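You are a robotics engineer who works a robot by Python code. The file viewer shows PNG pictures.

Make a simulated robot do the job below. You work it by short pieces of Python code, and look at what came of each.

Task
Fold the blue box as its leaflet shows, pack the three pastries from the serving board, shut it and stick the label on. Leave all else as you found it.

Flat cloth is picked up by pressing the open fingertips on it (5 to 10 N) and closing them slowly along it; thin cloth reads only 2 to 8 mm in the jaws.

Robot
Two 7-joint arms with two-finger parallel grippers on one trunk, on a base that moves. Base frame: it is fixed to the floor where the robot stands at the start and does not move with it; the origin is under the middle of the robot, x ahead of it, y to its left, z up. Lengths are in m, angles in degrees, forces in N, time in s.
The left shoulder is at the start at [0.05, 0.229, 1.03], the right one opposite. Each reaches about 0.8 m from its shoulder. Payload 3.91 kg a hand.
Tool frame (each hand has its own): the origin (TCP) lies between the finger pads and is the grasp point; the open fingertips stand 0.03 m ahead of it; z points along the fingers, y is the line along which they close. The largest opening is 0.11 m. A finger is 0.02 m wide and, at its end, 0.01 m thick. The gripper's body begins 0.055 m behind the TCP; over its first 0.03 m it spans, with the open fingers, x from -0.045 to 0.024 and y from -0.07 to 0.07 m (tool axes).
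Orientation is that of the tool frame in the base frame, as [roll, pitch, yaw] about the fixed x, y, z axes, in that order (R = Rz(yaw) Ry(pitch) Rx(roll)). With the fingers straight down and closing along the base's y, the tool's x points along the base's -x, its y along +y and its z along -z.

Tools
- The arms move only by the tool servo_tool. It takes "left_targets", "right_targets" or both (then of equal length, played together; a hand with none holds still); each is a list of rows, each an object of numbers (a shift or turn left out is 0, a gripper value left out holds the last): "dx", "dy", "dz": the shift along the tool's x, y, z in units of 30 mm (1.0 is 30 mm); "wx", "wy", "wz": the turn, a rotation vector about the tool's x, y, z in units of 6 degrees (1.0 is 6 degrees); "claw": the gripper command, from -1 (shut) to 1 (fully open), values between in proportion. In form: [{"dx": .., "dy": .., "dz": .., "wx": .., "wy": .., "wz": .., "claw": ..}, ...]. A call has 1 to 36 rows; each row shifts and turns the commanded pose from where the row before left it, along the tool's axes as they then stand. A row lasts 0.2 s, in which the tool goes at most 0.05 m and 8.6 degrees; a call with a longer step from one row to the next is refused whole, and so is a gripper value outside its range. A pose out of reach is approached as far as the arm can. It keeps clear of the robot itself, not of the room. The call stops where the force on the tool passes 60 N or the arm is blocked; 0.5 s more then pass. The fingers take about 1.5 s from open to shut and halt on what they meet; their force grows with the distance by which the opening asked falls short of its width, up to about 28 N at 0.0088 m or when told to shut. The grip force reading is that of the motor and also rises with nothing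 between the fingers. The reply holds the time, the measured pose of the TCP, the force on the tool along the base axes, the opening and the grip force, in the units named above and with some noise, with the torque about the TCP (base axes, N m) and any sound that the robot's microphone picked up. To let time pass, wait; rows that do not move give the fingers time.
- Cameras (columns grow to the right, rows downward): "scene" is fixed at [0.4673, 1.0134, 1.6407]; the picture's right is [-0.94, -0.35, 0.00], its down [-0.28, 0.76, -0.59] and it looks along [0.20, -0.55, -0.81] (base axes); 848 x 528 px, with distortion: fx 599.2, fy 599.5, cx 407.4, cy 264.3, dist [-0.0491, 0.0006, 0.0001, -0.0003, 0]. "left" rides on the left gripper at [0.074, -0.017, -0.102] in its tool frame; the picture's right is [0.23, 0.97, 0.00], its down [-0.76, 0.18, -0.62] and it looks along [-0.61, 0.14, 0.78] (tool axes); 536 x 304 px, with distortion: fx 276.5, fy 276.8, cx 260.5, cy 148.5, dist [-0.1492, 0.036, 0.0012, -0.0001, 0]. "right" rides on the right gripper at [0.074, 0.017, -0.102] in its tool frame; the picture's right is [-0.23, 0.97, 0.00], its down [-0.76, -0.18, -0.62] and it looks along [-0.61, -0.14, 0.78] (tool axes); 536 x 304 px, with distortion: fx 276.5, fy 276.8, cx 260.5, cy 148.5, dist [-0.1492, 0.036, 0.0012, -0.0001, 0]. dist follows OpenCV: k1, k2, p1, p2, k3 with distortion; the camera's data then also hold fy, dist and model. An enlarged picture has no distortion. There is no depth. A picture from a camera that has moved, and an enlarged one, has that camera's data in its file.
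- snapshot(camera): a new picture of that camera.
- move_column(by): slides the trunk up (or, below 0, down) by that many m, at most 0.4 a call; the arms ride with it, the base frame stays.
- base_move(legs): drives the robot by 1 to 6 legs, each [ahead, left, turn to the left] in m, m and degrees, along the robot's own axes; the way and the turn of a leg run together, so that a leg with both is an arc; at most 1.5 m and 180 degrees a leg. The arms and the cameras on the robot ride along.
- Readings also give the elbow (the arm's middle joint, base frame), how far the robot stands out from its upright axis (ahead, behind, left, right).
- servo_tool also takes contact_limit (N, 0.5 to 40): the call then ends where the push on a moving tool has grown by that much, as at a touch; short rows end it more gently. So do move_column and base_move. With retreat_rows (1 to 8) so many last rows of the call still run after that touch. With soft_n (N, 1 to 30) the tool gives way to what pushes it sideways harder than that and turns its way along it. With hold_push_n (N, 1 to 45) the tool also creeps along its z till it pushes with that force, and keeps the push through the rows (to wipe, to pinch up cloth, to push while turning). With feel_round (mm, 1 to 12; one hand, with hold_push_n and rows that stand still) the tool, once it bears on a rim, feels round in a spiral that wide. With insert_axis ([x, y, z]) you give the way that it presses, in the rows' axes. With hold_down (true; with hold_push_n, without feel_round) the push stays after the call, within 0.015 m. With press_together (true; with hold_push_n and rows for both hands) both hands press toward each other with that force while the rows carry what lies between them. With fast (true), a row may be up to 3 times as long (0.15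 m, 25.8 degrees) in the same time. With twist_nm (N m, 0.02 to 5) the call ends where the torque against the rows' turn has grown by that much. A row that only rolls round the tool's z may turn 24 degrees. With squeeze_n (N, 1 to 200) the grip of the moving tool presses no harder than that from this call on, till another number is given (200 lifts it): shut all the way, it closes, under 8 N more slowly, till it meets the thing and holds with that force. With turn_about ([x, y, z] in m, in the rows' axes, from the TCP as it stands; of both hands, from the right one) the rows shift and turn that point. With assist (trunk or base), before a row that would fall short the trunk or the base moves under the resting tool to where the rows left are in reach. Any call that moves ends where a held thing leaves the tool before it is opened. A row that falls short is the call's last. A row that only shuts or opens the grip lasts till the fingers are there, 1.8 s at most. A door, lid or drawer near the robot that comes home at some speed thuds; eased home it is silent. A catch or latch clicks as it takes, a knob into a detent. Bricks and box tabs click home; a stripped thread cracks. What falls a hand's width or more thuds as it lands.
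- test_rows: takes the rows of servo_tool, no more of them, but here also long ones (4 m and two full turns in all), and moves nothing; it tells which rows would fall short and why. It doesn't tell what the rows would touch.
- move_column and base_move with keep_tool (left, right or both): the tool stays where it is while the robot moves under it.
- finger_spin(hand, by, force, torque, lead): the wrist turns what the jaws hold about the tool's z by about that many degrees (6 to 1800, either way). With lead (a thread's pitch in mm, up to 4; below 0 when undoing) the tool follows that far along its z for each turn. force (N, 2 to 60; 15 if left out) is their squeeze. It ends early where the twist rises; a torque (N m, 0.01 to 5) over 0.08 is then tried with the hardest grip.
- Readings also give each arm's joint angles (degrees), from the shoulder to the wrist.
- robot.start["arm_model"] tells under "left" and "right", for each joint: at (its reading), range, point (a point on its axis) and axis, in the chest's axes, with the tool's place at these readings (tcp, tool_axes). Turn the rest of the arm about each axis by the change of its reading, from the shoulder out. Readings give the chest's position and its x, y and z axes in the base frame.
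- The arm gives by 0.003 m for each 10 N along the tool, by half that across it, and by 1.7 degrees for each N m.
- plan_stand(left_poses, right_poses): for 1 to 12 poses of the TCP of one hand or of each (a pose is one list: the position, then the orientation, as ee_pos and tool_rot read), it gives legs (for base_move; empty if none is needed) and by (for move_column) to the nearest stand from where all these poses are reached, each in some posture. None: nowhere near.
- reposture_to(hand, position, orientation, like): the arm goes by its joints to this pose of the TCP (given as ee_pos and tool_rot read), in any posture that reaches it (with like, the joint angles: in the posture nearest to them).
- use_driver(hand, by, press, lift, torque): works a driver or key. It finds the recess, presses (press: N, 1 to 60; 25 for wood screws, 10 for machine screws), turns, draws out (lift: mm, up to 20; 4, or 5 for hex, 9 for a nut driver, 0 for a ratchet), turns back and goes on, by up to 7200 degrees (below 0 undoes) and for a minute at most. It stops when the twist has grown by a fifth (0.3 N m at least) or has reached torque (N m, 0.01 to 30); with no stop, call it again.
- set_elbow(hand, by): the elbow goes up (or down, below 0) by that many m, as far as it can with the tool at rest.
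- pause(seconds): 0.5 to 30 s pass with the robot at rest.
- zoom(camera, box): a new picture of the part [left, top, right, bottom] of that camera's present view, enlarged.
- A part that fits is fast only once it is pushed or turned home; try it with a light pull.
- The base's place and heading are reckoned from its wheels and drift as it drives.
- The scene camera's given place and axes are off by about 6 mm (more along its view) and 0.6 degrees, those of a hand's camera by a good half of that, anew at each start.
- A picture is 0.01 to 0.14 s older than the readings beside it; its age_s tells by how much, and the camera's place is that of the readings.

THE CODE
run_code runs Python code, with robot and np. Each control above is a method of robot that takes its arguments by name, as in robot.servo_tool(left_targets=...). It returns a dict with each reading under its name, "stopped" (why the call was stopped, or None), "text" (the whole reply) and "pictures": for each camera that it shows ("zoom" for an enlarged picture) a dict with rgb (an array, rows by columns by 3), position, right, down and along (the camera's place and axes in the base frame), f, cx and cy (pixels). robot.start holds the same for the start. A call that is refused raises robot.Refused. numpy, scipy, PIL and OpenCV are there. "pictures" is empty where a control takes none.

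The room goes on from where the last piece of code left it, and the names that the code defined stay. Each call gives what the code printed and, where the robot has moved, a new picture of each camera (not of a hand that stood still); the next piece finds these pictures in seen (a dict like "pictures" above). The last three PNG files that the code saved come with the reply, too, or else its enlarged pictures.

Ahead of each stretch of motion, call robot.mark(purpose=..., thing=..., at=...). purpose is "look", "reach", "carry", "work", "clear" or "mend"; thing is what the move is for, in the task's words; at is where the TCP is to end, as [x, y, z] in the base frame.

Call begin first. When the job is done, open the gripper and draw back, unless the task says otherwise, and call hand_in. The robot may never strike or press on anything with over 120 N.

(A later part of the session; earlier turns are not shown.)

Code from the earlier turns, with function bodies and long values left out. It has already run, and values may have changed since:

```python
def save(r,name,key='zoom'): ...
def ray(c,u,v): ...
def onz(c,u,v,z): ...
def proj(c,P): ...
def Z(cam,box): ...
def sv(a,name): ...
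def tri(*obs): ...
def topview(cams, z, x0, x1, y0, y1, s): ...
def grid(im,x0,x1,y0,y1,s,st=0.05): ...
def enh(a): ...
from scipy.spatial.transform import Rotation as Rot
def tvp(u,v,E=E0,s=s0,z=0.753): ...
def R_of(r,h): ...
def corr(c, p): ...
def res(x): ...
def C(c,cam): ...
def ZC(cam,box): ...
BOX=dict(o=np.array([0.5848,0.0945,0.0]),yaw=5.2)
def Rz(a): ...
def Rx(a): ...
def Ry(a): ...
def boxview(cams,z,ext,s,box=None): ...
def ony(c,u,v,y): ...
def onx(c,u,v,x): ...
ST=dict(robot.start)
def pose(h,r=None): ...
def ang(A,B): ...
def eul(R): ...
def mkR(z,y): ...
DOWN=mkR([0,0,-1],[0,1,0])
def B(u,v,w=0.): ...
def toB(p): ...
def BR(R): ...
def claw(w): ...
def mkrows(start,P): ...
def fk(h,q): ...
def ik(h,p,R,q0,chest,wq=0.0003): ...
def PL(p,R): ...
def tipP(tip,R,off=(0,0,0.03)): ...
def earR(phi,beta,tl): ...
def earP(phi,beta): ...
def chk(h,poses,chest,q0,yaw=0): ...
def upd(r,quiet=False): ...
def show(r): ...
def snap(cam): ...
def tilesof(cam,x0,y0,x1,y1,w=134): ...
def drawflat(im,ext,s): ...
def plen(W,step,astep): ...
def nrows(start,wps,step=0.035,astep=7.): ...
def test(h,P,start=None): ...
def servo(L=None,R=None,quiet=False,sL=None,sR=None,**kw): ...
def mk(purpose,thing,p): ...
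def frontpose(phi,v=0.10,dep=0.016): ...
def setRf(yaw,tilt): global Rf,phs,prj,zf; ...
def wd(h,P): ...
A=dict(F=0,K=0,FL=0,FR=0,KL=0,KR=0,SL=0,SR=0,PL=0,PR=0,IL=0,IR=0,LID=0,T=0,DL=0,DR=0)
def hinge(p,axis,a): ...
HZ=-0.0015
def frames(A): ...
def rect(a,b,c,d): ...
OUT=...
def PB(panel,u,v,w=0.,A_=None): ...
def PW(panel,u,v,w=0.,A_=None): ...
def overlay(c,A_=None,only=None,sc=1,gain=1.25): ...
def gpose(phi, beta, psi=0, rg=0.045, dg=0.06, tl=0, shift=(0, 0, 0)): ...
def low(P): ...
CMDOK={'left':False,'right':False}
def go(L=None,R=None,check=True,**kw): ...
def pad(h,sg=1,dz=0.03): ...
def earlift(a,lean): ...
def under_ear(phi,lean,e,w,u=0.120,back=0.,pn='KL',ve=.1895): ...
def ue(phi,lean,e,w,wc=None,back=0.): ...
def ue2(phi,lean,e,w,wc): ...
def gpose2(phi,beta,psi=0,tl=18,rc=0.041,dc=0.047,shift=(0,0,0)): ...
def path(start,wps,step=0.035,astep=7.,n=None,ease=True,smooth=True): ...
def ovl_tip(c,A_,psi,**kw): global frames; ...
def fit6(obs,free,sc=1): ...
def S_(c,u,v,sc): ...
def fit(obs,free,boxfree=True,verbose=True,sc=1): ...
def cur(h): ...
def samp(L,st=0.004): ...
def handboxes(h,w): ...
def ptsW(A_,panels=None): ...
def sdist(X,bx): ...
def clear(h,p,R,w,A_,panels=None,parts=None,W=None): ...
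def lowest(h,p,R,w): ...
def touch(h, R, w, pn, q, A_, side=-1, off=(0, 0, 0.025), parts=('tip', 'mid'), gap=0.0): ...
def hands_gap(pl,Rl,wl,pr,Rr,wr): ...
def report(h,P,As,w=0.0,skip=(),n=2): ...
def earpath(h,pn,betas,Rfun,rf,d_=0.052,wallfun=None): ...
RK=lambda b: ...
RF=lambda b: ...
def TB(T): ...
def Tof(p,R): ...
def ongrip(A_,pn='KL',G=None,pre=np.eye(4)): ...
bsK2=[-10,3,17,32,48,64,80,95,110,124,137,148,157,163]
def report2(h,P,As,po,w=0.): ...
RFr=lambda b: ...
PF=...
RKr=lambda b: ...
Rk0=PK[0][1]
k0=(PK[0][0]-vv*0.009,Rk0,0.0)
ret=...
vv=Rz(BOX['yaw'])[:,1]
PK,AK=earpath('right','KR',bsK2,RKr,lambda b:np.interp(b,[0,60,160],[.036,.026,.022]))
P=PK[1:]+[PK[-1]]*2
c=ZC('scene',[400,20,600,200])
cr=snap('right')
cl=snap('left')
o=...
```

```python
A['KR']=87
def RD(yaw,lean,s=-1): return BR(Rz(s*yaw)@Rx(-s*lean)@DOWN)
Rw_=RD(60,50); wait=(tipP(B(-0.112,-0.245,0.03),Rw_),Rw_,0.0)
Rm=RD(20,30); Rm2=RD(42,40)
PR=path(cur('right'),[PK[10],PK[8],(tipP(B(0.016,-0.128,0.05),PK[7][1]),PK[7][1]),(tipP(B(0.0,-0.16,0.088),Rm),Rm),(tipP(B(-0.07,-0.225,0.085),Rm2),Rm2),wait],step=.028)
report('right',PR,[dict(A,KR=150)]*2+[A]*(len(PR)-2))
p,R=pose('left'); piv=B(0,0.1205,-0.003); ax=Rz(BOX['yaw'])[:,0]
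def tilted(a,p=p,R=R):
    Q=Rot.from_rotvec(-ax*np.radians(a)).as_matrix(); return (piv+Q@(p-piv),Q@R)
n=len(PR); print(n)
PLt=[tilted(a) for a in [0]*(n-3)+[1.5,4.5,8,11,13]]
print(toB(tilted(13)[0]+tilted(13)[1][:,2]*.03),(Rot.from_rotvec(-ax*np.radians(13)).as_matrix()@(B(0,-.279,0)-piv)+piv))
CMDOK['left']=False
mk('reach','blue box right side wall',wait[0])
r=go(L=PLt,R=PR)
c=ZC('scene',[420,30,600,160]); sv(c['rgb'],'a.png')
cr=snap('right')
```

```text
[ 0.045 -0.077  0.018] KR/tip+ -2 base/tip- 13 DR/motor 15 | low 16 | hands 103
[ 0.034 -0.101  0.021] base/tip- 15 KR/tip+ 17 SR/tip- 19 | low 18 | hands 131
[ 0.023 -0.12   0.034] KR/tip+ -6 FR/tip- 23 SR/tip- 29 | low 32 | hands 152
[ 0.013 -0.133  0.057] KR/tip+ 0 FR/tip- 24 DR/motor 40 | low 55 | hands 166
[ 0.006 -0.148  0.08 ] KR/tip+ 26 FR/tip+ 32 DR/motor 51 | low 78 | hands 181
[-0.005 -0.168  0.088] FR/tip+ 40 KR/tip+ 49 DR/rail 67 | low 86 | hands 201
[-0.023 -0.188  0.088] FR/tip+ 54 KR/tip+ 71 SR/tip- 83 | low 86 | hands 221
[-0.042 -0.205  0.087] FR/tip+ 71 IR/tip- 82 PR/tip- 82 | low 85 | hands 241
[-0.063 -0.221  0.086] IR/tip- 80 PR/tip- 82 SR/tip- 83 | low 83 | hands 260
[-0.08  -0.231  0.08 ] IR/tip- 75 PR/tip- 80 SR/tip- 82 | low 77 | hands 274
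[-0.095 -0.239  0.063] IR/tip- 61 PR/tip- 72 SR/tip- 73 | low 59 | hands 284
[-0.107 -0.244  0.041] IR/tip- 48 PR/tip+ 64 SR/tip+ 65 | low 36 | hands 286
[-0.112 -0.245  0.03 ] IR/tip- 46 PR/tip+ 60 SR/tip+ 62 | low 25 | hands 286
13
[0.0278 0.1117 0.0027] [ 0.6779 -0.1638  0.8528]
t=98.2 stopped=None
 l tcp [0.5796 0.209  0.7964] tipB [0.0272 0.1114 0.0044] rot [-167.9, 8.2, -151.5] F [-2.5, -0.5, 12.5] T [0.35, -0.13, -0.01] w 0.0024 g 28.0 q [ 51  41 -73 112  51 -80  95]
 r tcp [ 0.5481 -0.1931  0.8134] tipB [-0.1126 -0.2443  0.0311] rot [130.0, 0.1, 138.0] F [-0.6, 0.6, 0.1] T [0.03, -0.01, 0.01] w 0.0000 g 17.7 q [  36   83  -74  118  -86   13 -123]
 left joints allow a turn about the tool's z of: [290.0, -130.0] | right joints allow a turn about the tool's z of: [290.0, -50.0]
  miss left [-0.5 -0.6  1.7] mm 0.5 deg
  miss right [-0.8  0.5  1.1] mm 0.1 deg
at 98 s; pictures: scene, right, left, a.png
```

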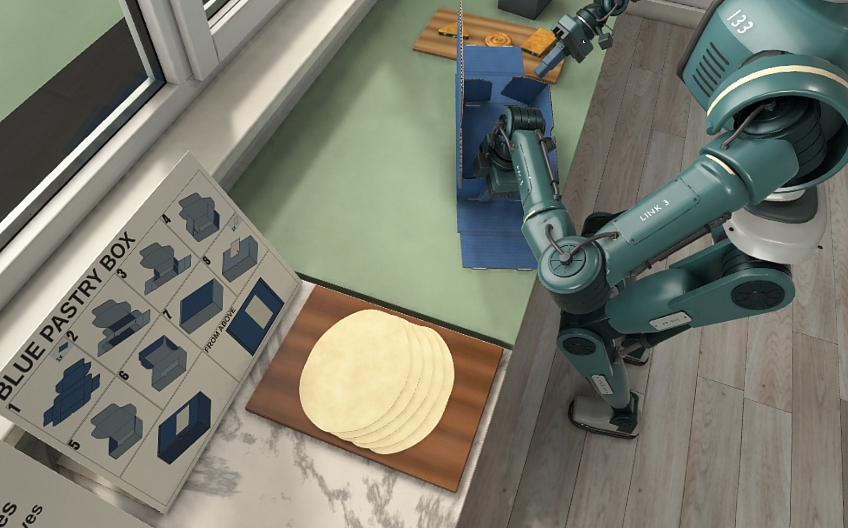

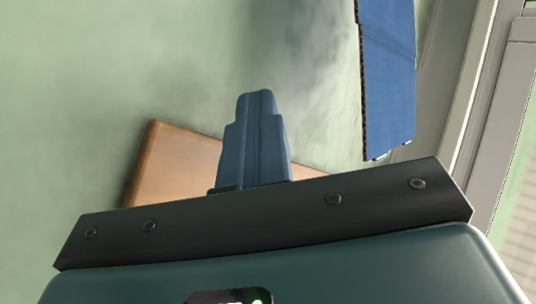

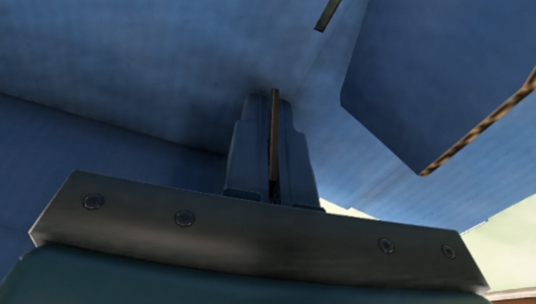

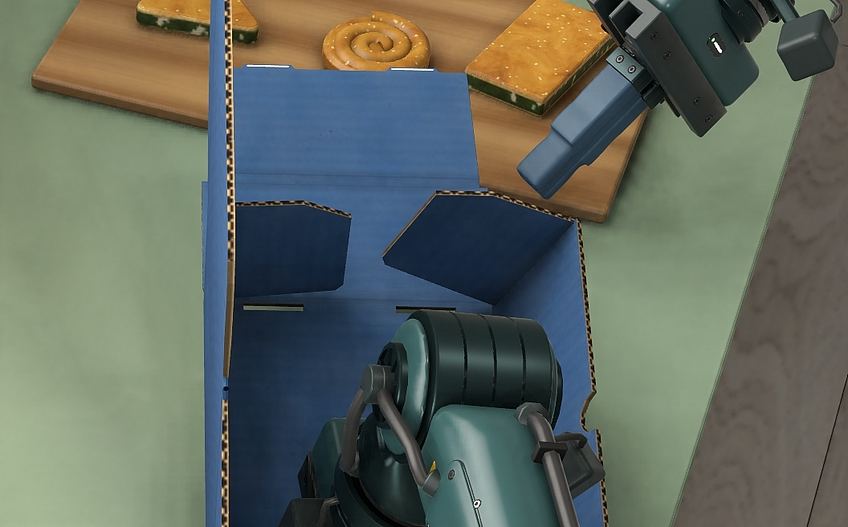

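```python
def chain(n,phi,al,A_=None,**kw): return dict(A_ or A,**{'S'+n:phi,'P'+n:al/2,'I'+n:al/2},**kw)
def free_pose(h,phi,al,R,w,u=-0.045,rc=0.048,**kw):
    n='R' if h=='right' else 'L'; s=-1 if h=='right' else 1; A_=chain(n,phi,al,**kw); fi='+' if s<0 else '-'
    parts=('tip'+fi,'mid'+fi) if w>0.005 else ('tip','mid')
    return (touch(h,R,w,'I'+n,(u,s*(.2045+rc),HZ),A_,off=(0,-s*(w/2+.003),0.027),parts=parts),R,w),A_
def two_pose(h,phi,al,Po,u,rc=0.05,pitch=0.,**kw):
    n='R' if h=='right' else 'L'; s=-1 if h=='right' else 1; A_=chain(n,phi,al,**kw); fi='+' if s<0 else '-'
    T=frames(A_)['I'+n]; nr=-T[:3,2]; Pc=PB('I'+n,u,s*(.2045+rc),-.003,A_); W=ptsW(A_,['I'+n]); d=0.02; Po=np.array(Po,float)
    for i in range(25):
        Pi=Pc+nr*d; Pq=Po.copy(); Pq[2]=min(Po[2],Pi[2]-0.0); y=(Pi-Pq)*(-s); w=np.linalg.norm(y); y/=w
        z=np.array([np.tan(np.radians(pitch)),0,-1.]); z=z-y*(z@y); R=BR(mkR(z,y)); p=B(*((Pi+Pq)/2))-R[:,2]*0.0298
        c=clear(h,p,R,w,A_,parts=('tip'+fi,'mid'+fi),W=W)[0][0]
        if abs(c)<0.0003: break
        d-=c
    return (p,R,w),A_
def yl(R): 
    Rb=Rz(-BOX['yaw'])@R; y=Rb[:,1]; return round(np.degrees(np.arctan2(-y[0],y[1]))),round(np.degrees(np.arcsin(y[2])))
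def ucor(F,h): return -0.0785-h/np.tan(np.radians(F))
FR_=[free_pose('right',ph,al,RD(yw,ln),w) for ph,al,yw,ln,w in((22,8,58,47,0),(32,12,56,45,0),(43,17,55,43,0),(54,23,54,41,0),(65,29,54,40,0.008),(75,35,55,39,0.03),(83,41,56,38,0.055),(88,47,57,37,0.08))]
CO=[(90,53,(ucor(69,.058)-.008,-.126,.058),-.045,69),(90,60,(ucor(72,.056),-.119,.056),-.043,72),(90,68,(ucor(80,.053),-.1195,.053),-.04,80),(90,77,(ucor(86,.05),-.121,.05),-.036,86),(90,88,(ucor(88,.048),-.122,.048),-.034,88),(90,100,(ucor(88,.046),-.122,.046),-.036,88),
    (90,113,(-.080,-.122,.044),-.04,88),(90,126,(-.078,-.1225,.04),-.046,88),(90,139,(-.072,-.1235,.036),-.052,88),(90,151,(-.064,-.123,.03),-.054,88),(90,162,(-.057,-.1225,.026),-.054,88),(90,171,(-.054,-.122,.024),-.054,88)]
TW=[two_pose('right',ph,al,Po,u,F=F,FR=90,KR=90) for ph,al,Po,u,F in CO]
allp=[e[0] for e in FR_+TW]; alla=[e[1] for e in FR_+TW]
for e,a in zip(allp,alla): print((a['SR'],a['PR']*2),'yaw/lean',yl(e[1]),'w %.3f'%e[2],end=' '); report('right',[e],[a],n=3)
print(robot.test_rows(right_targets=mkrows(cur('right'),allp))['text'])
chk('right',[e[:2] for e in allp[::2]],np.array(ST['chest position']),np.array(ST['right_joint angles']))
```

```text
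(22, 8.0) yaw/lean (-58, 47) w 0.000 [-0.045 -0.256  0.022] IR/mid+ 0 PR/tip+ 45 SR/tip+ 51 F/cam 114 | low 17 | hands 299
(32, 12.0) yaw/lean (-56, 45) w 0.000 [-0.045 -0.243  0.055] IR/mid+ 0 PR/tip+ 43 SR/tip+ 49 FR/tip+ 109 | low 51 | hands 292
(43, 17.0) yaw/lean (-55, 43) w 0.000 [-0.045 -0.22   0.085] IR/mid+ 0 PR/tip- 40 SR/tip- 47 FR/tip+ 86 | low 81 | hands 273
(54, 23.0) yaw/lean (-54, 41) w 0.000 [-0.045 -0.192  0.107] IR/tip+ 0 PR/tip- 38 SR/tip- 44 FR/tip+ 65 | low 103 | hands 249
(65, 29.0) yaw/lean (-54, 40) w 0.008 [-0.048 -0.166  0.117] IR/tip+ 0 PR/tip- 33 SR/tip- 40 FR/tip- 49 | low 111 | hands 223
(75, 35.0) yaw/lean (-55, 39) w 0.030 [-0.055 -0.142  0.115] IR/tip+ 0 PR/tip- 19 SR/tip- 26 FR/tip- 31 | low 103 | hands 195
(83, 41.0) yaw/lean (-56, 38) w 0.055 [-0.063 -0.122  0.106] IR/tip+ 0 PR/tip- 11 SR/tip- 13 FR/tip- 15 | low 86 | hands 171
(88, 47.0) yaw/lean (-57, 37) w 0.080 [-0.072 -0.111  0.095] IR/tip+ 0 F/tip- 1 FR/tip- 2 SR/tip- 19 | low 68 | hands 154
(90, 53.0) yaw/lean (-55, 37) w 0.098 [-0.077 -0.103  0.087] IR/tip+ 0 F/tip- 10 FR/tip- 10 SR/tip- 27 | low 55 | hands 142
(90, 60.0) yaw/lean (-51, 38) w 0.088 [-0.07  -0.097  0.083] F/tip- -0 FR/tip- 0 IR/tip+ 0 SR/tip- 12 | low 53 | hands 136
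(90, 68.0) yaw/lean (-45, 37) w 0.084 [-0.064 -0.095  0.078] IR/tip+ 0 F/tip- 0 FR/tip- 1 SR/tip- 5 | low 50 | hands 130
(90, 77.0) yaw/lean (-41, 33) w 0.083 [-0.059 -0.094  0.072] IR/tip+ 0 SR/tip- 2 F/tip- 2 FR/tip- 2 | low 48 | hands 125
(90, 88.0) yaw/lean (-39, 26) w 0.081 [-0.057 -0.094  0.066] IR/tip+ 0 SR/tip- 1 F/tip- 2 FR/tip- 3 | low 47 | hands 122
(90, 100.0) yaw/lean (-38, 21) w 0.077 [-0.058 -0.094  0.059] IR/tip+ 0 SR/tip- 1 F/tip- 2 FR/tip- 3 | low 45 | hands 123
(90, 113.0) yaw/lean (-36, 15) w 0.070 [-0.06  -0.095  0.053] IR/tip+ -0 SR/tip- 1 F/tip- 3 FR/tip- 3 | low 44 | hands 126
(90, 126.0) yaw/lean (-32, 12) w 0.062 [-0.062 -0.097  0.046] IR/tip+ -0 SR/tip- 0 F/tip- 2 FR/tip- 2 | low 41 | hands 131
(90, 139.0) yaw/lean (-24, 8) w 0.050 [-0.062 -0.101  0.039] SR/tip- -1 IR/tip+ 0 F/tip- 1 FR/tip- 2 | low 38 | hands 130
(90, 151.0) yaw/lean (-16, 7) w 0.038 [-0.059 -0.105  0.032] SR/tip- -1 IR/tip+ 0 FR/tip- 1 F/tip- 4 | low 32 | hands 133
(90, 162.0) yaw/lean (-7, 8) w 0.027 [-0.055 -0.109  0.028] SR/tip- -0 IR/tip+ -0 FR/tip- 2 PR/mid- 6 | low 28 | hands 134
(90, 171.0) yaw/lean (0, 9) w 0.018 [-0.054 -0.113  0.025] IR/mid+ -0 PR/mid+ -0 SR/tip- 0 FR/tip- 3 | low 25 | hands 137
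every row is in reach
  err 0.0mm 0.0deg q [  44   71  -72  105  -86   25 -124] elbow [ 0.29 -0.44  1.05] wrist [ 0.53 -0.29  0.93]
  err 0.0mm 0.0deg q [  52   72  -70  115  -96   38 -107] elbow [ 0.3  -0.44  1.07] wrist [ 0.53 -0.25  1.01]
  err 0.0mm 0.0deg q [  57   67  -69  123 -105   49  -90] elbow [ 0.33 -0.43  1.06] wrist [ 0.52 -0.2   1.05]
  err 0.0mm 0.0deg q [  55   62  -70  130 -119   54  -75] elbow [ 0.34 -0.41  1.04] wrist [ 0.49 -0.15  1.04]
  err 0.0mm 0.0deg q [  52   60  -72  131 -124   55  -72] elbow [ 0.35 -0.41  1.03] wrist [ 0.48 -0.14  1.03]
  err 0.0mm 0.0deg q [  54   57  -73  125 -114   53  -88] elbow [ 0.36 -0.4   1.03] wrist [ 0.5  -0.14  1.02]
  err 0.0mm 0.0deg q [  60   50  -75  119 -110   65  -93] elbow [ 0.39 -0.37  1.03] wrist [ 0.53 -0.11  1.03]
  err 0.0mm 0.0deg q [  64   43  -79  114 -109   76  -93] elbow [ 0.42 -0.35  1.03] wrist [ 0.55 -0.07  1.03]
  err 0.0mm 0.0deg q [  67   39  -83  109 -107   81 -105] elbow [ 0.44 -0.33  1.03] wrist [ 0.56 -0.05  1.02]
  err 0.0mm 0.0deg q [  67   38  -84  105 -105   80 -126] elbow [ 0.44 -0.32  1.03] wrist [ 0.58 -0.06  1.01]
at 98 s; pictures: scene
```

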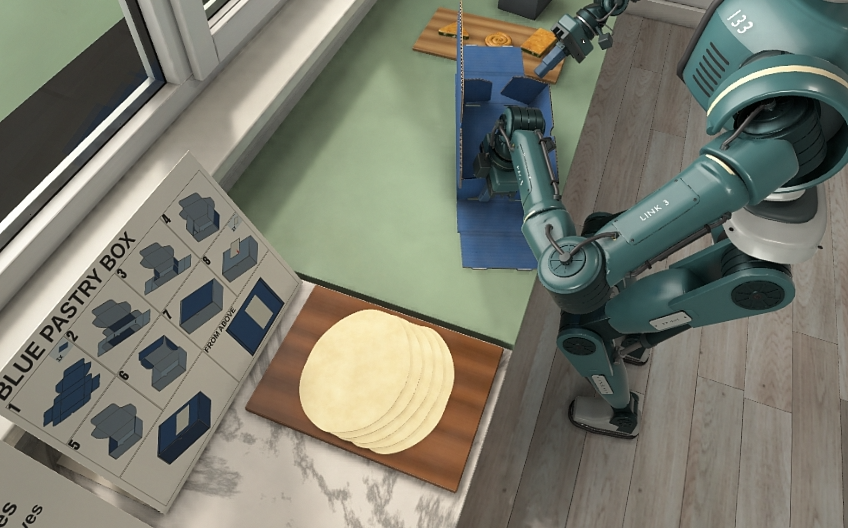

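```python
FR_=[free_pose('right',ph,al,RD(yw,ln),w,rc=rc) for ph,al,yw,ln,w,rc in((24,8,58,47,0,.036),(30,11,57,46,0,.037),(38,15,56,44,0.004,.039),(46,19,55,42,0.016,.042),(54,23,54,41,0.03,.045),(61,27,54,40,0.044,.047),(68,31,54,39,0.058,.048),(74,35,55,38,0.072,.048),(80,39,56,38,0.085,.048),(85,43,56,37,0.096,.048),(88,47,56,37,0.102,.048))]
for e,a in FR_: report('right',[e],[a],n=3)
und=path(cur('right'),[(FR_[0][0][0]+[0,0,-0.004],FR_[0][0][1],0.0)],n=4)
PR=und+[FR_[0][0]]*3+[e[0] for e in FR_[1:]]
pl,Rl=pose('left')
def untilt(a): 
    Q=Rot.from_rotvec(ax*np.radians(a)).as_matrix(); return (piv+Q@(pl-piv),Q@Rl)
PL_=[untilt(a) for a in (0,0,0,1.5,4.5,8,11,13)]
PL_+=[(PL_[-1][0]+[0,0,-d],PL_[-1][1]) for d in(.001,.002,.003)]
CMDOK['left']=False
mk('work','blue box right side wall',PR[-1][0])
r=go(L=PL_,R=PR); CMDOK['left']=False
A.update(chain('R',88,47))
c=ZC('scene',[420,30,600,160]); sv(overlay(c,sc=1.5),'a.png')
cr=snap('right'); sv(overlay(cr,sc=2),'b.png')
```

```text
[-0.045 -0.245  0.02 ] IR/mid+ 0 PR/tip+ 35 SR/tip+ 41 F/cam 104 | low 16 | hands 288
[-0.045 -0.24   0.04 ] IR/mid+ 0 PR/tip+ 34 SR/tip+ 40 FR/tip+ 105 | low 35 | hands 285
[-0.046 -0.228  0.063] IR/mid+ 0 PR/tip+ 34 SR/tip+ 41 FR/tip+ 92 | low 58 | hands 277
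[-0.05  -0.214  0.081] IR/mid+ 0 PR/tip- 34 SR/tip- 40 FR/tip+ 76 | low 72 | hands 266
[-0.054 -0.199  0.094] IR/tip+ 0 PR/tip- 32 SR/tip- 38 FR/tip+ 64 | low 81 | hands 248
[-0.059 -0.185  0.101] IR/tip+ 0 PR/tip- 29 SR/tip- 34 FR/tip+ 55 | low 83 | hands 232
[-0.064 -0.168  0.104] IR/tip+ 0 PR/tip- 27 SR/tip- 29 FR/tip+ 46 | low 82 | hands 214
[-0.069 -0.153  0.102] IR/tip+ 0 SR/tip- 28 PR/tip- 30 FR/tip+ 42 | low 77 | hands 197
[-0.073 -0.138  0.098] IR/tip+ 0 F/tip- 29 FR/tip- 30 SR/tip- 31 | low 69 | hands 180
[-0.077 -0.125  0.093] IR/tip+ 0 F/tip- 22 FR/tip- 22 SR/tip- 36 | low 61 | hands 164
[-0.079 -0.117  0.088] IR/tip+ 0 F/tip- 20 FR/tip- 21 SR/tip- 37 | low 54 | hands 154
t=102.0 stopped=None
 l tcp [0.5828 0.2018 0.7942] tipB [0.028  0.11   0.0017] rot [179.6, 10.2, -153.4] F [-1.0, 1.7, 20.5] T [0.21, -0.3, -0.01] w 0.0024 g 28.1 q [ 56  33 -77 106  51 -93  96]
 r tcp [ 0.5457 -0.0602  0.8768] tipB [-0.0786 -0.1186  0.0899] rot [142.9, -0.1, 141.7] F [2.8, -1.7, 2.1] T [0.08, -0.01, -0.15] w 0.1027 g 0.0 q [  53   63  -72  131 -123   53  -72]
 left joints allow a turn about the tool's z of: [280.0, -130.0] | right joints allow a turn about the tool's z of: [300.0, -110.0]
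  miss left [0.7 0.5 2.6] mm 0.5 deg
  miss right [ 1.2 -1.8  2.1] mm 0.4 deg
at 102 s; pictures: scene, right, left, a.png, b.png
```

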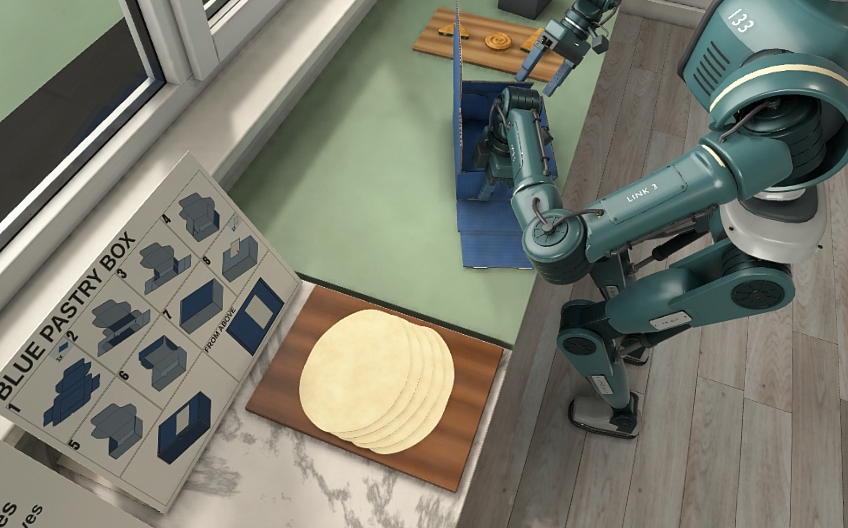

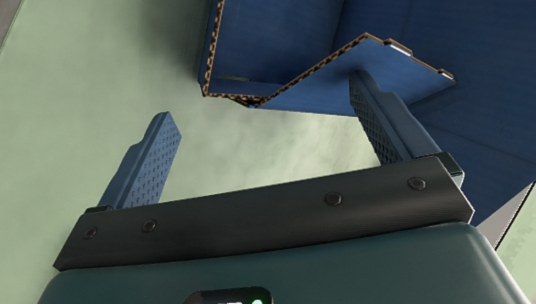

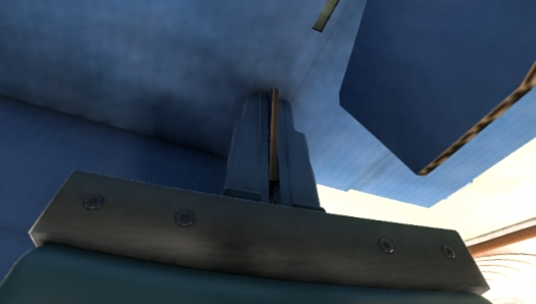

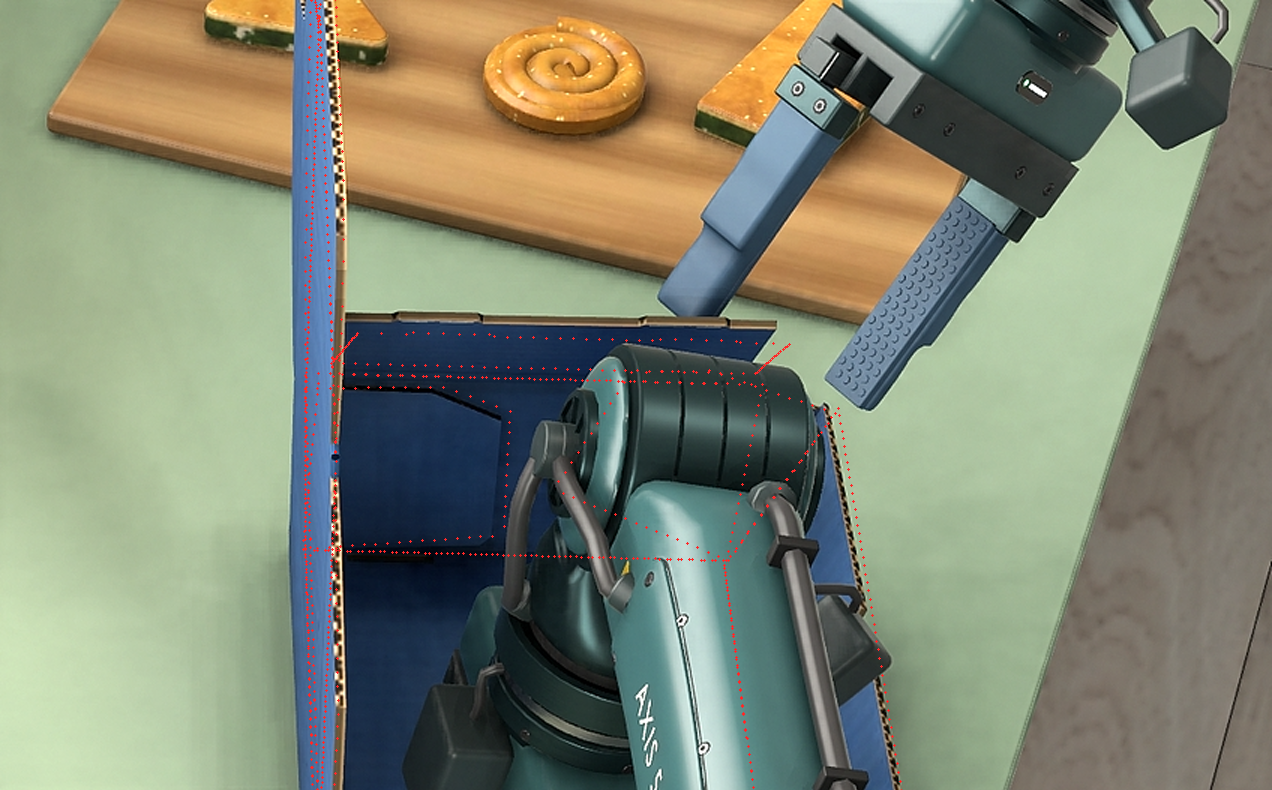

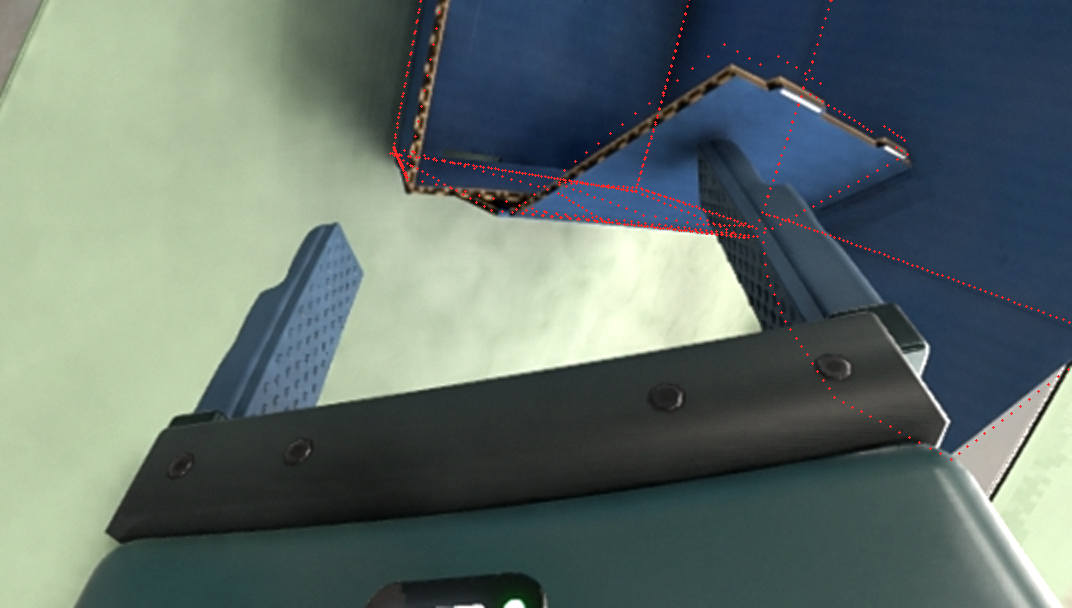

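```python
cz=ZC('right',[185,20,385,130]); sv(overlay(cz,sc=2.5,only=['F','SR','IR','FR']),'a.png')
```

```text
at 102 s; pictures: a.png
```

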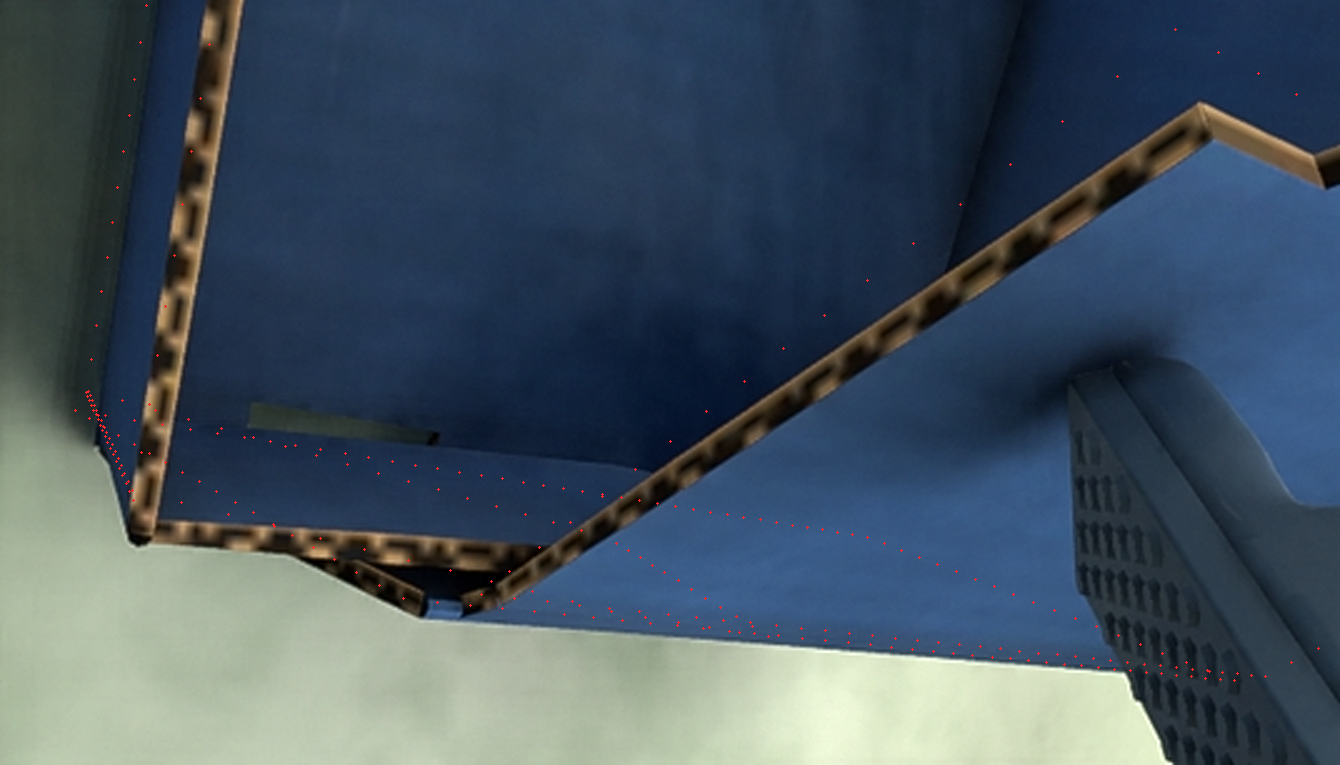

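```python
o=[S_(cz,*p,2.5)+(pn,q) for p,pn,q in [((143,532),'F',(-.154,-.118,HZ)),((422,604),'SR',(-.078,-.1975,HZ)),((465,606),'IR',(-.074,-.2045,HZ)),((1207,121),'IR',(-.071,-.279,HZ)),((100,446),'base',(-.078,-.1215,-.002)),((252,403),'base',(-.057,-.112,0)),((438,432),'base',(-.025,-.112,0))]]
o+=[S_(cr,*p,2)+(pn,q) for p,pn,q in [((909,160),'IR',(.071,-.279,HZ))]]
o+=[S_(c,*p,1.5)+(pn,q) for p,pn,q in [((776,324),'IR',(-.071,-.279,HZ)),((826,405),'F',(-.154,-.118,HZ)),((501,417),'KR',(.136,-.19,HZ)),((335,457),'LID',(.3045,.1095,HZ))]]
fit(o,['F','SR','PR','IR','K','KR'])
print('inner pad',pad('right',1),'outer pad',pad('right',-1))
p,R=pose('right'); print(clear('right',p,R,ST['right_width'],A,['IR'])[:2])
sv(overlay(cz,sc=2.5,only=['F','SR','IR','FR']),'a.png')
```

```text
box [0.5981 0.0895 0.    ] 18.52 {'F': 67.6, 'SR': 88.1, 'PR': 41.5, 'IR': 1.8, 'K': 86.0, 'KR': 91.3} res mm [ 0.3  0.7  0.4  2.7  3.5 -0.1 -0.2 -0.3 -0.8  0.   0.6 -0.6  1.2 -0.3  1.1  2.   1.1  1.9  1.5 -0.9  0.2 -0.  -0.  -0.1]
inner pad [-0.0478 -0.093   0.1208] outer pad [-0.1164 -0.1377  0.0589]
[(np.float64(0.0003), 'IR', 'tip+'), (np.float64(0.0167), 'IR', 'mid+')]
at 102 s; pictures: a.png
```

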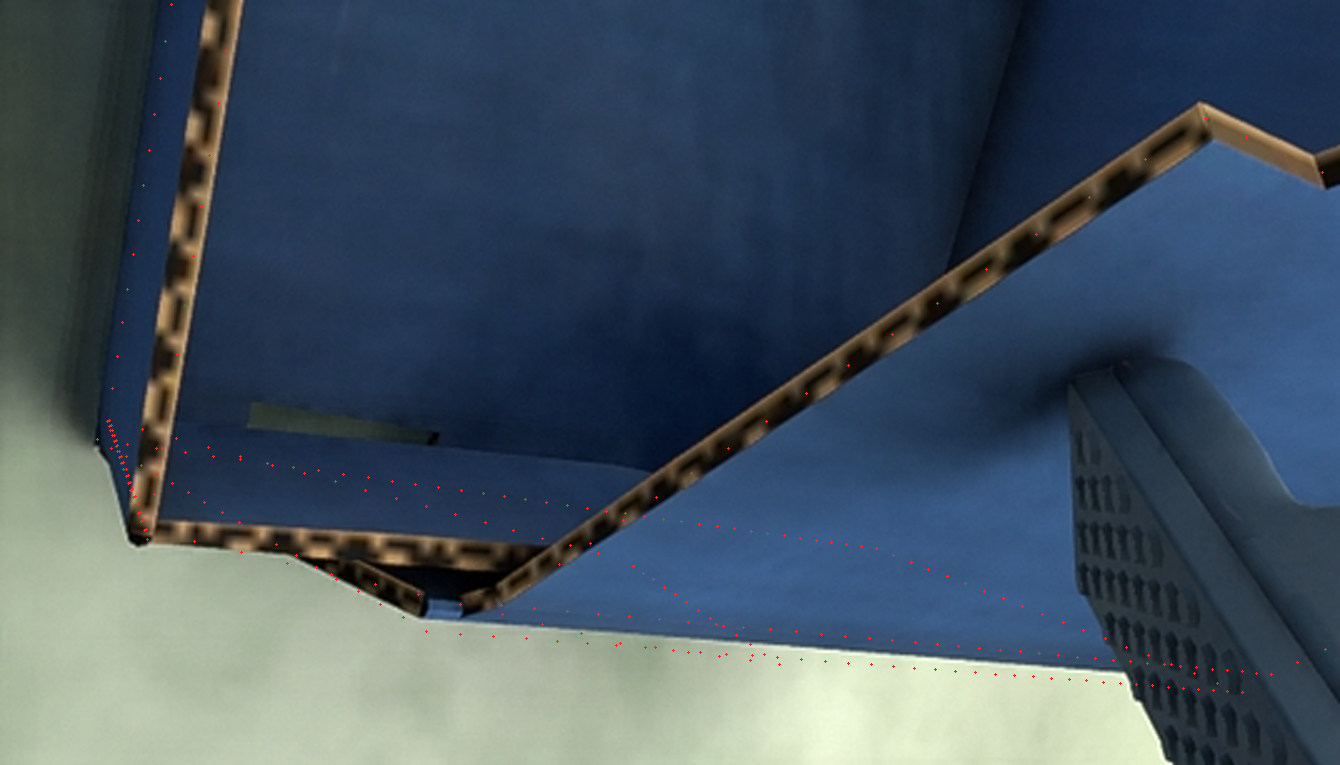

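```python
r=upd(robot.pause(seconds=0.6))
CO=[(89,45,(ucor(67.6,.058)-.004,-.126,.058),-.046,67.6),(90,46,(ucor(70,.056),-.120,.056),-.045,70),(90,49,(ucor(76,.055),-.1195,.055),-.043,76),(90,53,(ucor(82,.053),-.120,.053),-.04,82),(90,59,(ucor(86,.052),-.121,.052),-.037,86),(90,67,(ucor(88,.05),-.1215,.05),-.035,88),(90,77,(ucor(88,.05),-.122,.05),-.034,88),(90,87,(ucor(88,.048),-.122,.048),-.034,88),(90,96,(ucor(88,.047),-.122,.047),-.035,88)]
TW=[two_pose('right',ph,al,Po,u,F=F,FR=90,KR=90) for ph,al,Po,u,F in CO]
for e,a in TW: print((a['SR'],a['PR']*2),'yaw/lean',yl(e[1]),'w %.3f'%e[2],end=' '); report('right',[e],[a],n=3)
P=[e[0] for e in TW]; P+=[P[-1]]*2
mk('work','blue box right inner wall',P[-1][0])
r=go(R=P)
A.update(TW[-1][1])
cr=snap('right'); sv(overlay(cr,sc=2),'b.png')
cz=ZC('right',[150,20,400,170]); sv(overlay(cz,sc=2.5,only=['F','SR','IR','FR']),'a.png')
```

```text
t=102.6 stopped=None
 l tcp [0.5828 0.2018 0.7942] tipB [0.0264 0.1123 0.0017] rot [179.6, 10.2, -153.4] F [-1.8, 1.3, 21.5] T [0.22, -0.28, -0.06] w 0.0024 g 28.0 q [ 56  33 -77 106  51 -93  96]
 r tcp [ 0.5455 -0.0601  0.8768] tipB [-0.0823 -0.1152  0.0899] rot [142.9, -0.2, 141.7] F [2.5, -3.0, 1.2] T [0.04, -0.03, -0.2] w 0.1026 g 0.2 q [  53   63  -72  131 -123   53  -72]
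(89, 45.0) yaw/lean (-59, 43) w 0.096 [-0.076 -0.108  0.09 ] IR/tip+ 0 F/tip- 6 FR/tip- 7 SR/tip- 25 | low 54 | hands 127
(90, 46.0) yaw/lean (-58, 46) w 0.091 [-0.072 -0.103  0.089] IR/tip+ 0 F/tip- 0 FR/tip- 1 SR/tip- 16 | low 52 | hands 124
(90, 49.0) yaw/lean (-54, 46) w 0.088 [-0.067 -0.101  0.087] IR/tip+ 0 F/tip- 0 FR/tip- 1 SR/tip- 9 | low 51 | hands 121
(90, 53.0) yaw/lean (-49, 46) w 0.087 [-0.063 -0.1    0.084] IR/tip+ 0 F/tip- 1 FR/tip- 1 SR/tip- 4 | low 49 | hands 118
(90, 59.0) yaw/lean (-45, 43) w 0.087 [-0.059 -0.099  0.081] IR/tip+ 0 F/tip- 2 SR/tip- 2 FR/tip- 2 | low 48 | hands 113
(90, 67.0) yaw/lean (-42, 39) w 0.086 [-0.058 -0.097  0.077] IR/tip+ 0 SR/tip- 1 F/tip- 2 FR/tip- 2 | low 47 | hands 109
(90, 77.0) yaw/lean (-41, 32) w 0.084 [-0.057 -0.095  0.072] IR/tip+ 0 SR/tip- 1 F/tip- 2 FR/tip- 3 | low 48 | hands 105
(90, 87.0) yaw/lean (-39, 27) w 0.082 [-0.057 -0.094  0.066] IR/tip+ 0 SR/tip- 1 F/tip- 2 FR/tip- 3 | low 46 | hands 104
(90, 96.0) yaw/lean (-39, 22) w 0.078 [-0.058 -0.094  0.062] IR/tip+ 0 SR/tip- 1 F/tip- 3 FR/tip- 3 | low 46 | hands 104
t=104.9 stopped=None
 l tcp [0.5828 0.2018 0.7942] tipB [0.0264 0.1124 0.0017] rot [179.5, 10.2, -153.3] F [-1.9, 2.5, 21.1] T [0.1, -0.23, -0.06] w 0.0024 g 27.8 q [ 56  33 -77 106  51 -93  96]
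 r tcp [ 0.5694 -0.028   0.8553] tipB [-0.0572 -0.0932  0.0646] rot [157.2, 0.0, 159.6] F [1.4, -0.3, 1.4] T [0.14, -0.08, -0.03] w 0.0785 g 0.3 q [  66   48  -81  116 -107   66  -93]
 right joints allow a turn about the tool's z of: [300.0, -80.0]
  miss right [0.  0.3 2.8] mm 0.5 deg
at 105 s; pictures: scene, right, b.png, a.png
```

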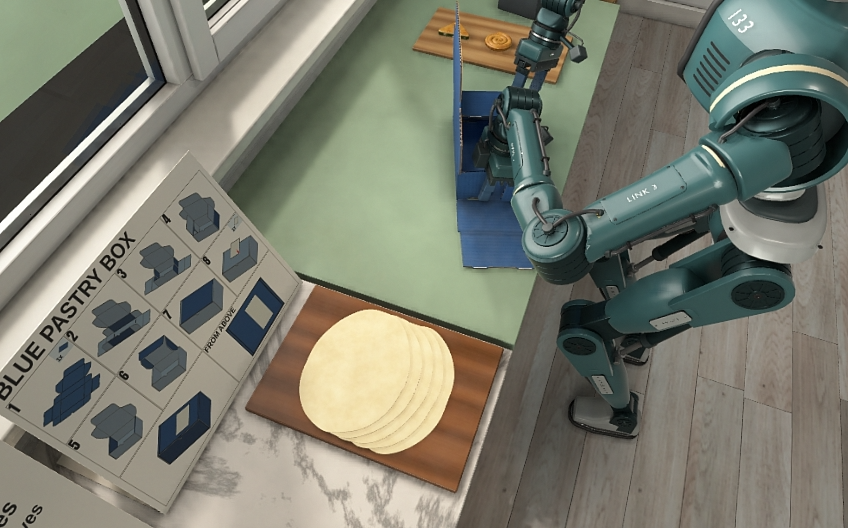

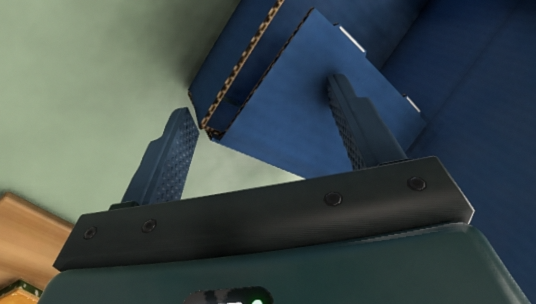

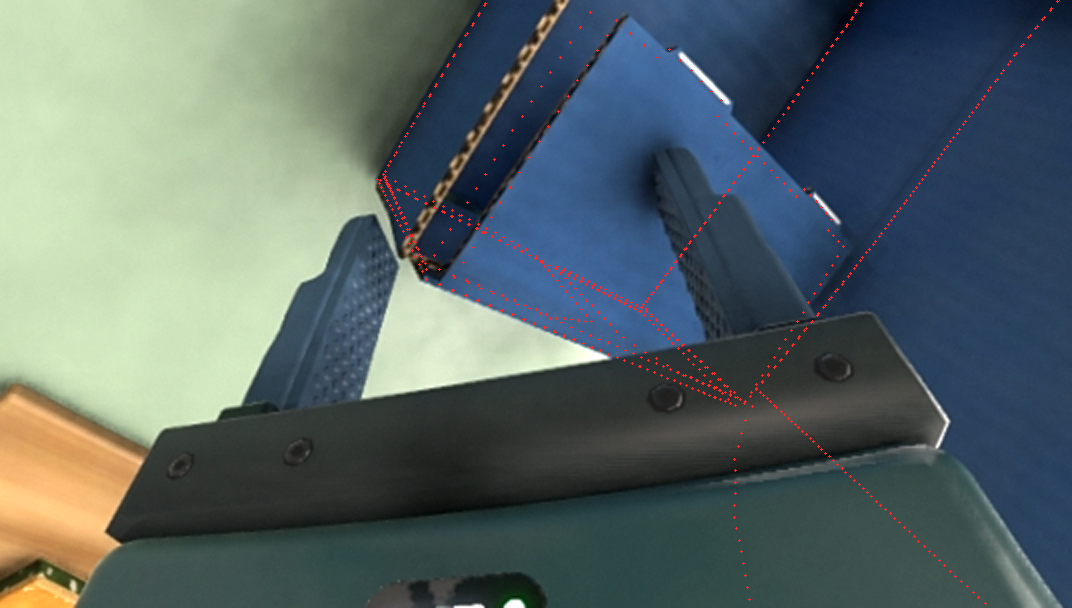

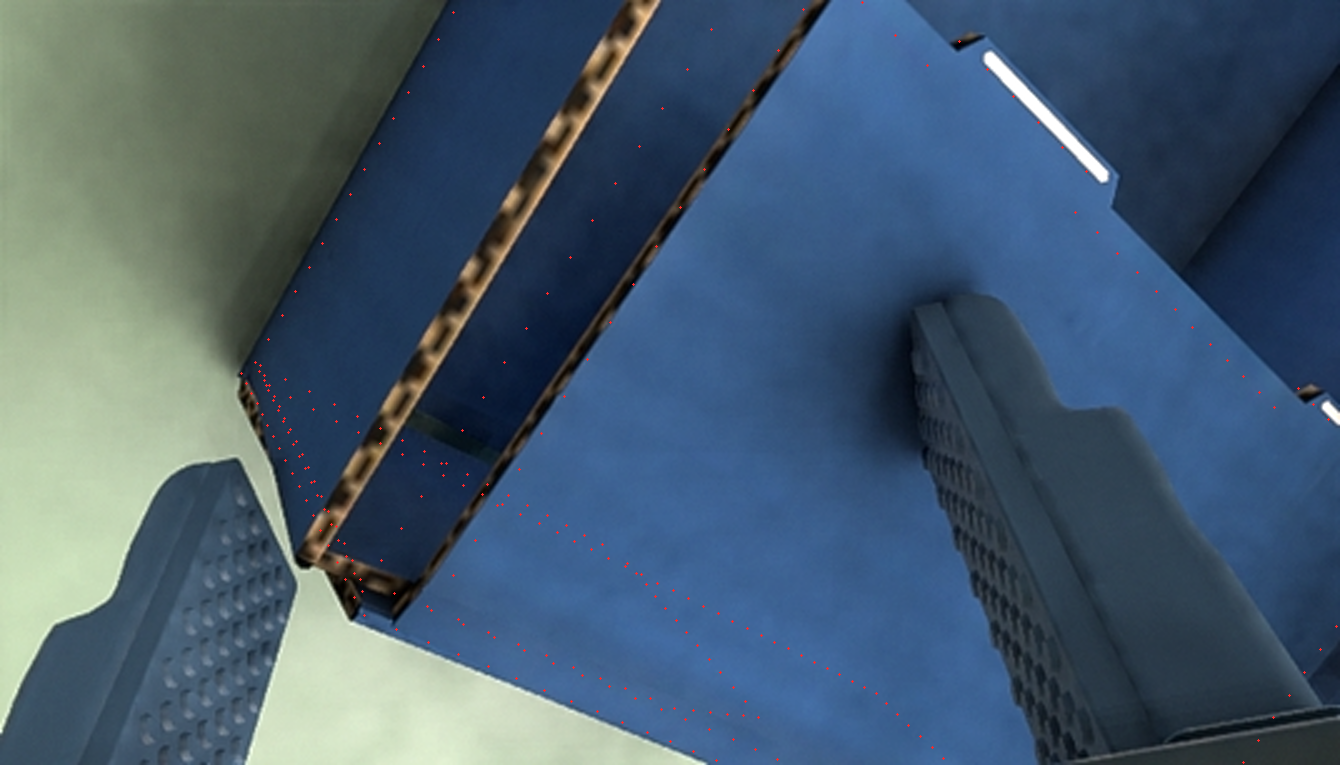

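```python
o=[S_(cz,*p,2.5)+(pn,q) for p,pn,q in [((311,556),'F',(-.154,-.118,HZ)),((354,612),'SR',(-.078,-.1975,HZ)),((398,616),'IR',(-.074,-.2045,HZ)),((241,378),'base',(-.078,-.1215,-.002)),((955,47),'IR',(-.055,-.279,-.003)),((1113,207),'IR',(-.026,-.279,-.003)),((645,0),'F',(-.154,-.045,HZ))]]
o=o[:-1]+[S_(cr,*p,2)+(pn,q) for p,pn,q in [((627,16),'IR',(-.071,-.279,-.003)),((850,245),'IR',(.071,-.279,-.003))]]
fit(o,['F','SR','PR','IR'])
print('inner pad',pad('right',1),'outer pad',pad('right',-1))
CO=[(90,103,(-.079,-.1235,.046),-.035),(90,112,(-.073,-.1255,.044),-.035),(90,121,(-.065,-.126,.042),-.035),(90,130,(-.057,-.125,.039),-.035),(90,139,(-.050,-.124,.035),-.035),(90,148,(-.044,-.1235,.031),-.035),(90,156,(-.039,-.123,.027),-.035),(90,163,(-.036,-.1225,.024),-.035),(90,168,(-.035,-.122,.023),-.035)]
TW=[two_pose('right',ph,al,Po,u,rc=np.interp(al,[96,150],[.05,.054]),F=86,FR=90,KR=90) for ph,al,Po,u in CO]
for e,a in TW: print((a['SR'],a['PR']*2),'yaw/lean',yl(e[1]),'w %.3f'%e[2],end=' '); report('right',[e],[a],n=3)
P=[e[0] for e in TW]; print([round(ang(a[1],b[1]),1) for a,b in zip([cur('right')]+P[:-1],P)])
```

```text
box [0.5952 0.0906 0.    ] 19.38 {'F': 83.4, 'SR': 89.4, 'PR': 48.7, 'IR': 44.6} res mm [-0.2  0.4  0.6  0.1  3.1 -0.9 -0.6 -1.1 -0.1  1.1 -0.6 -0.1 -0.4 -0.   3.1  0.2]
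inner pad [-0.0331 -0.0666  0.0799] outer pad [-0.0794 -0.1222  0.0494]
(90, 103.0) yaw/lean (-37, 19) w 0.077 [-0.057 -0.094  0.058] IR/tip+ 0 SR/tip- 2 F/tip- 2 FR/tip- 2 | low 46 | hands 104
(90, 112.0) yaw/lean (-33, 15) w 0.073 [-0.054 -0.096  0.053] SR/tip- 0 IR/tip+ 0 F/tip- 1 FR/tip- 2 | low 44 | hands 105
(90, 121.0) yaw/lean (-28, 11) w 0.066 [-0.05  -0.097  0.048] SR/tip- -0 IR/tip+ 0 FR/tip- 3 PR/mid- 6 | low 43 | hands 100
(90, 130.0) yaw/lean (-22, 8) w 0.058 [-0.046 -0.098  0.043] SR/tip- -1 IR/tip+ -0 FR/tip- 3 PR/mid- 4 | low 41 | hands 97
(90, 139.0) yaw/lean (-18, 6) w 0.050 [-0.042 -0.1    0.037] SR/tip- -0 IR/tip+ -0 FR/tip- 2 PR/mid- 3 | low 37 | hands 95
(90, 148.0) yaw/lean (-13, 3) w 0.041 [-0.039 -0.103  0.032] SR/tip- -0 IR/tip+ 0 PR/mid- 1 FR/tip- 3 | low 34 | hands 94
(90, 156.0) yaw/lean (-7, 3) w 0.034 [-0.037 -0.106  0.028] IR/tip+ 0 SR/tip- 0 PR/mid- 2 FR/tip- 3 | low 30 | hands 96
(90, 163.0) yaw/lean (-2, 3) w 0.026 [-0.035 -0.109  0.024] IR/tip+ -0 SR/tip- 0 PR/mid- 3 FR/tip- 3 | low 26 | hands 99
(90, 168.0) yaw/lean (0, 2) w 0.021 [-0.035 -0.111  0.023] SR/tip- 0 IR/tip+ 0 PR/mid- 2 FR/tip- 3 | low 26 | hands 98
[np.float64(4.4), np.float64(5.7), np.float64(6.5), np.float64(5.9), np.float64(5.5), np.float64(5.7), np.float64(5.8), np.float64(4.7), np.float64(2.4)]
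at 105 s; pictures: none, as the robot has not moved
```

```python
mk('work','blue box right inner wall',P[-1][0])
r=go(R=P); print('inner pad',pad('right',1),'outer pad',pad('right',-1))
A.update(TW[-1][1])
cz=ZC('right',[150,0,400,190]); sv(overlay(cz,sc=2.5,only=['F','SR','IR','base']),'a.png')
c=ZC('scene',[440,60,570,141]); sv(c['rgb'],'b.png')
```

```text
t=107.1 stopped=None
 l tcp [0.5831 0.2021 0.7942] tipB [0.0308 0.1101 0.0017] rot [179.5, 10.2, -152.9] F [1.3, 3.1, 19.0] T [0.07, -0.16, 0.2] w 0.0024 g 28.0 q [ 56  33 -77 106  51 -93  96]
 r tcp [ 0.597  -0.0262  0.8214] tipB [-0.0372 -0.1097  0.0284] rot [177.9, -0.3, -160.6] F [-7.7, -1.2, 12.5] T [0.11, 0.28, -0.03] w 0.0240 g 9.9 q [  73   32  -90   98 -104   82 -133]
 right joints allow a turn about the tool's z of: [320.0, -40.0]
  miss right [-2.5  0.8  5.3] mm 0.3 deg
inner pad [-0.0372 -0.0977  0.0289] outer pad [-0.0372 -0.1217  0.028 ]
at 107 s; pictures: scene, right, a.png, b.png
```

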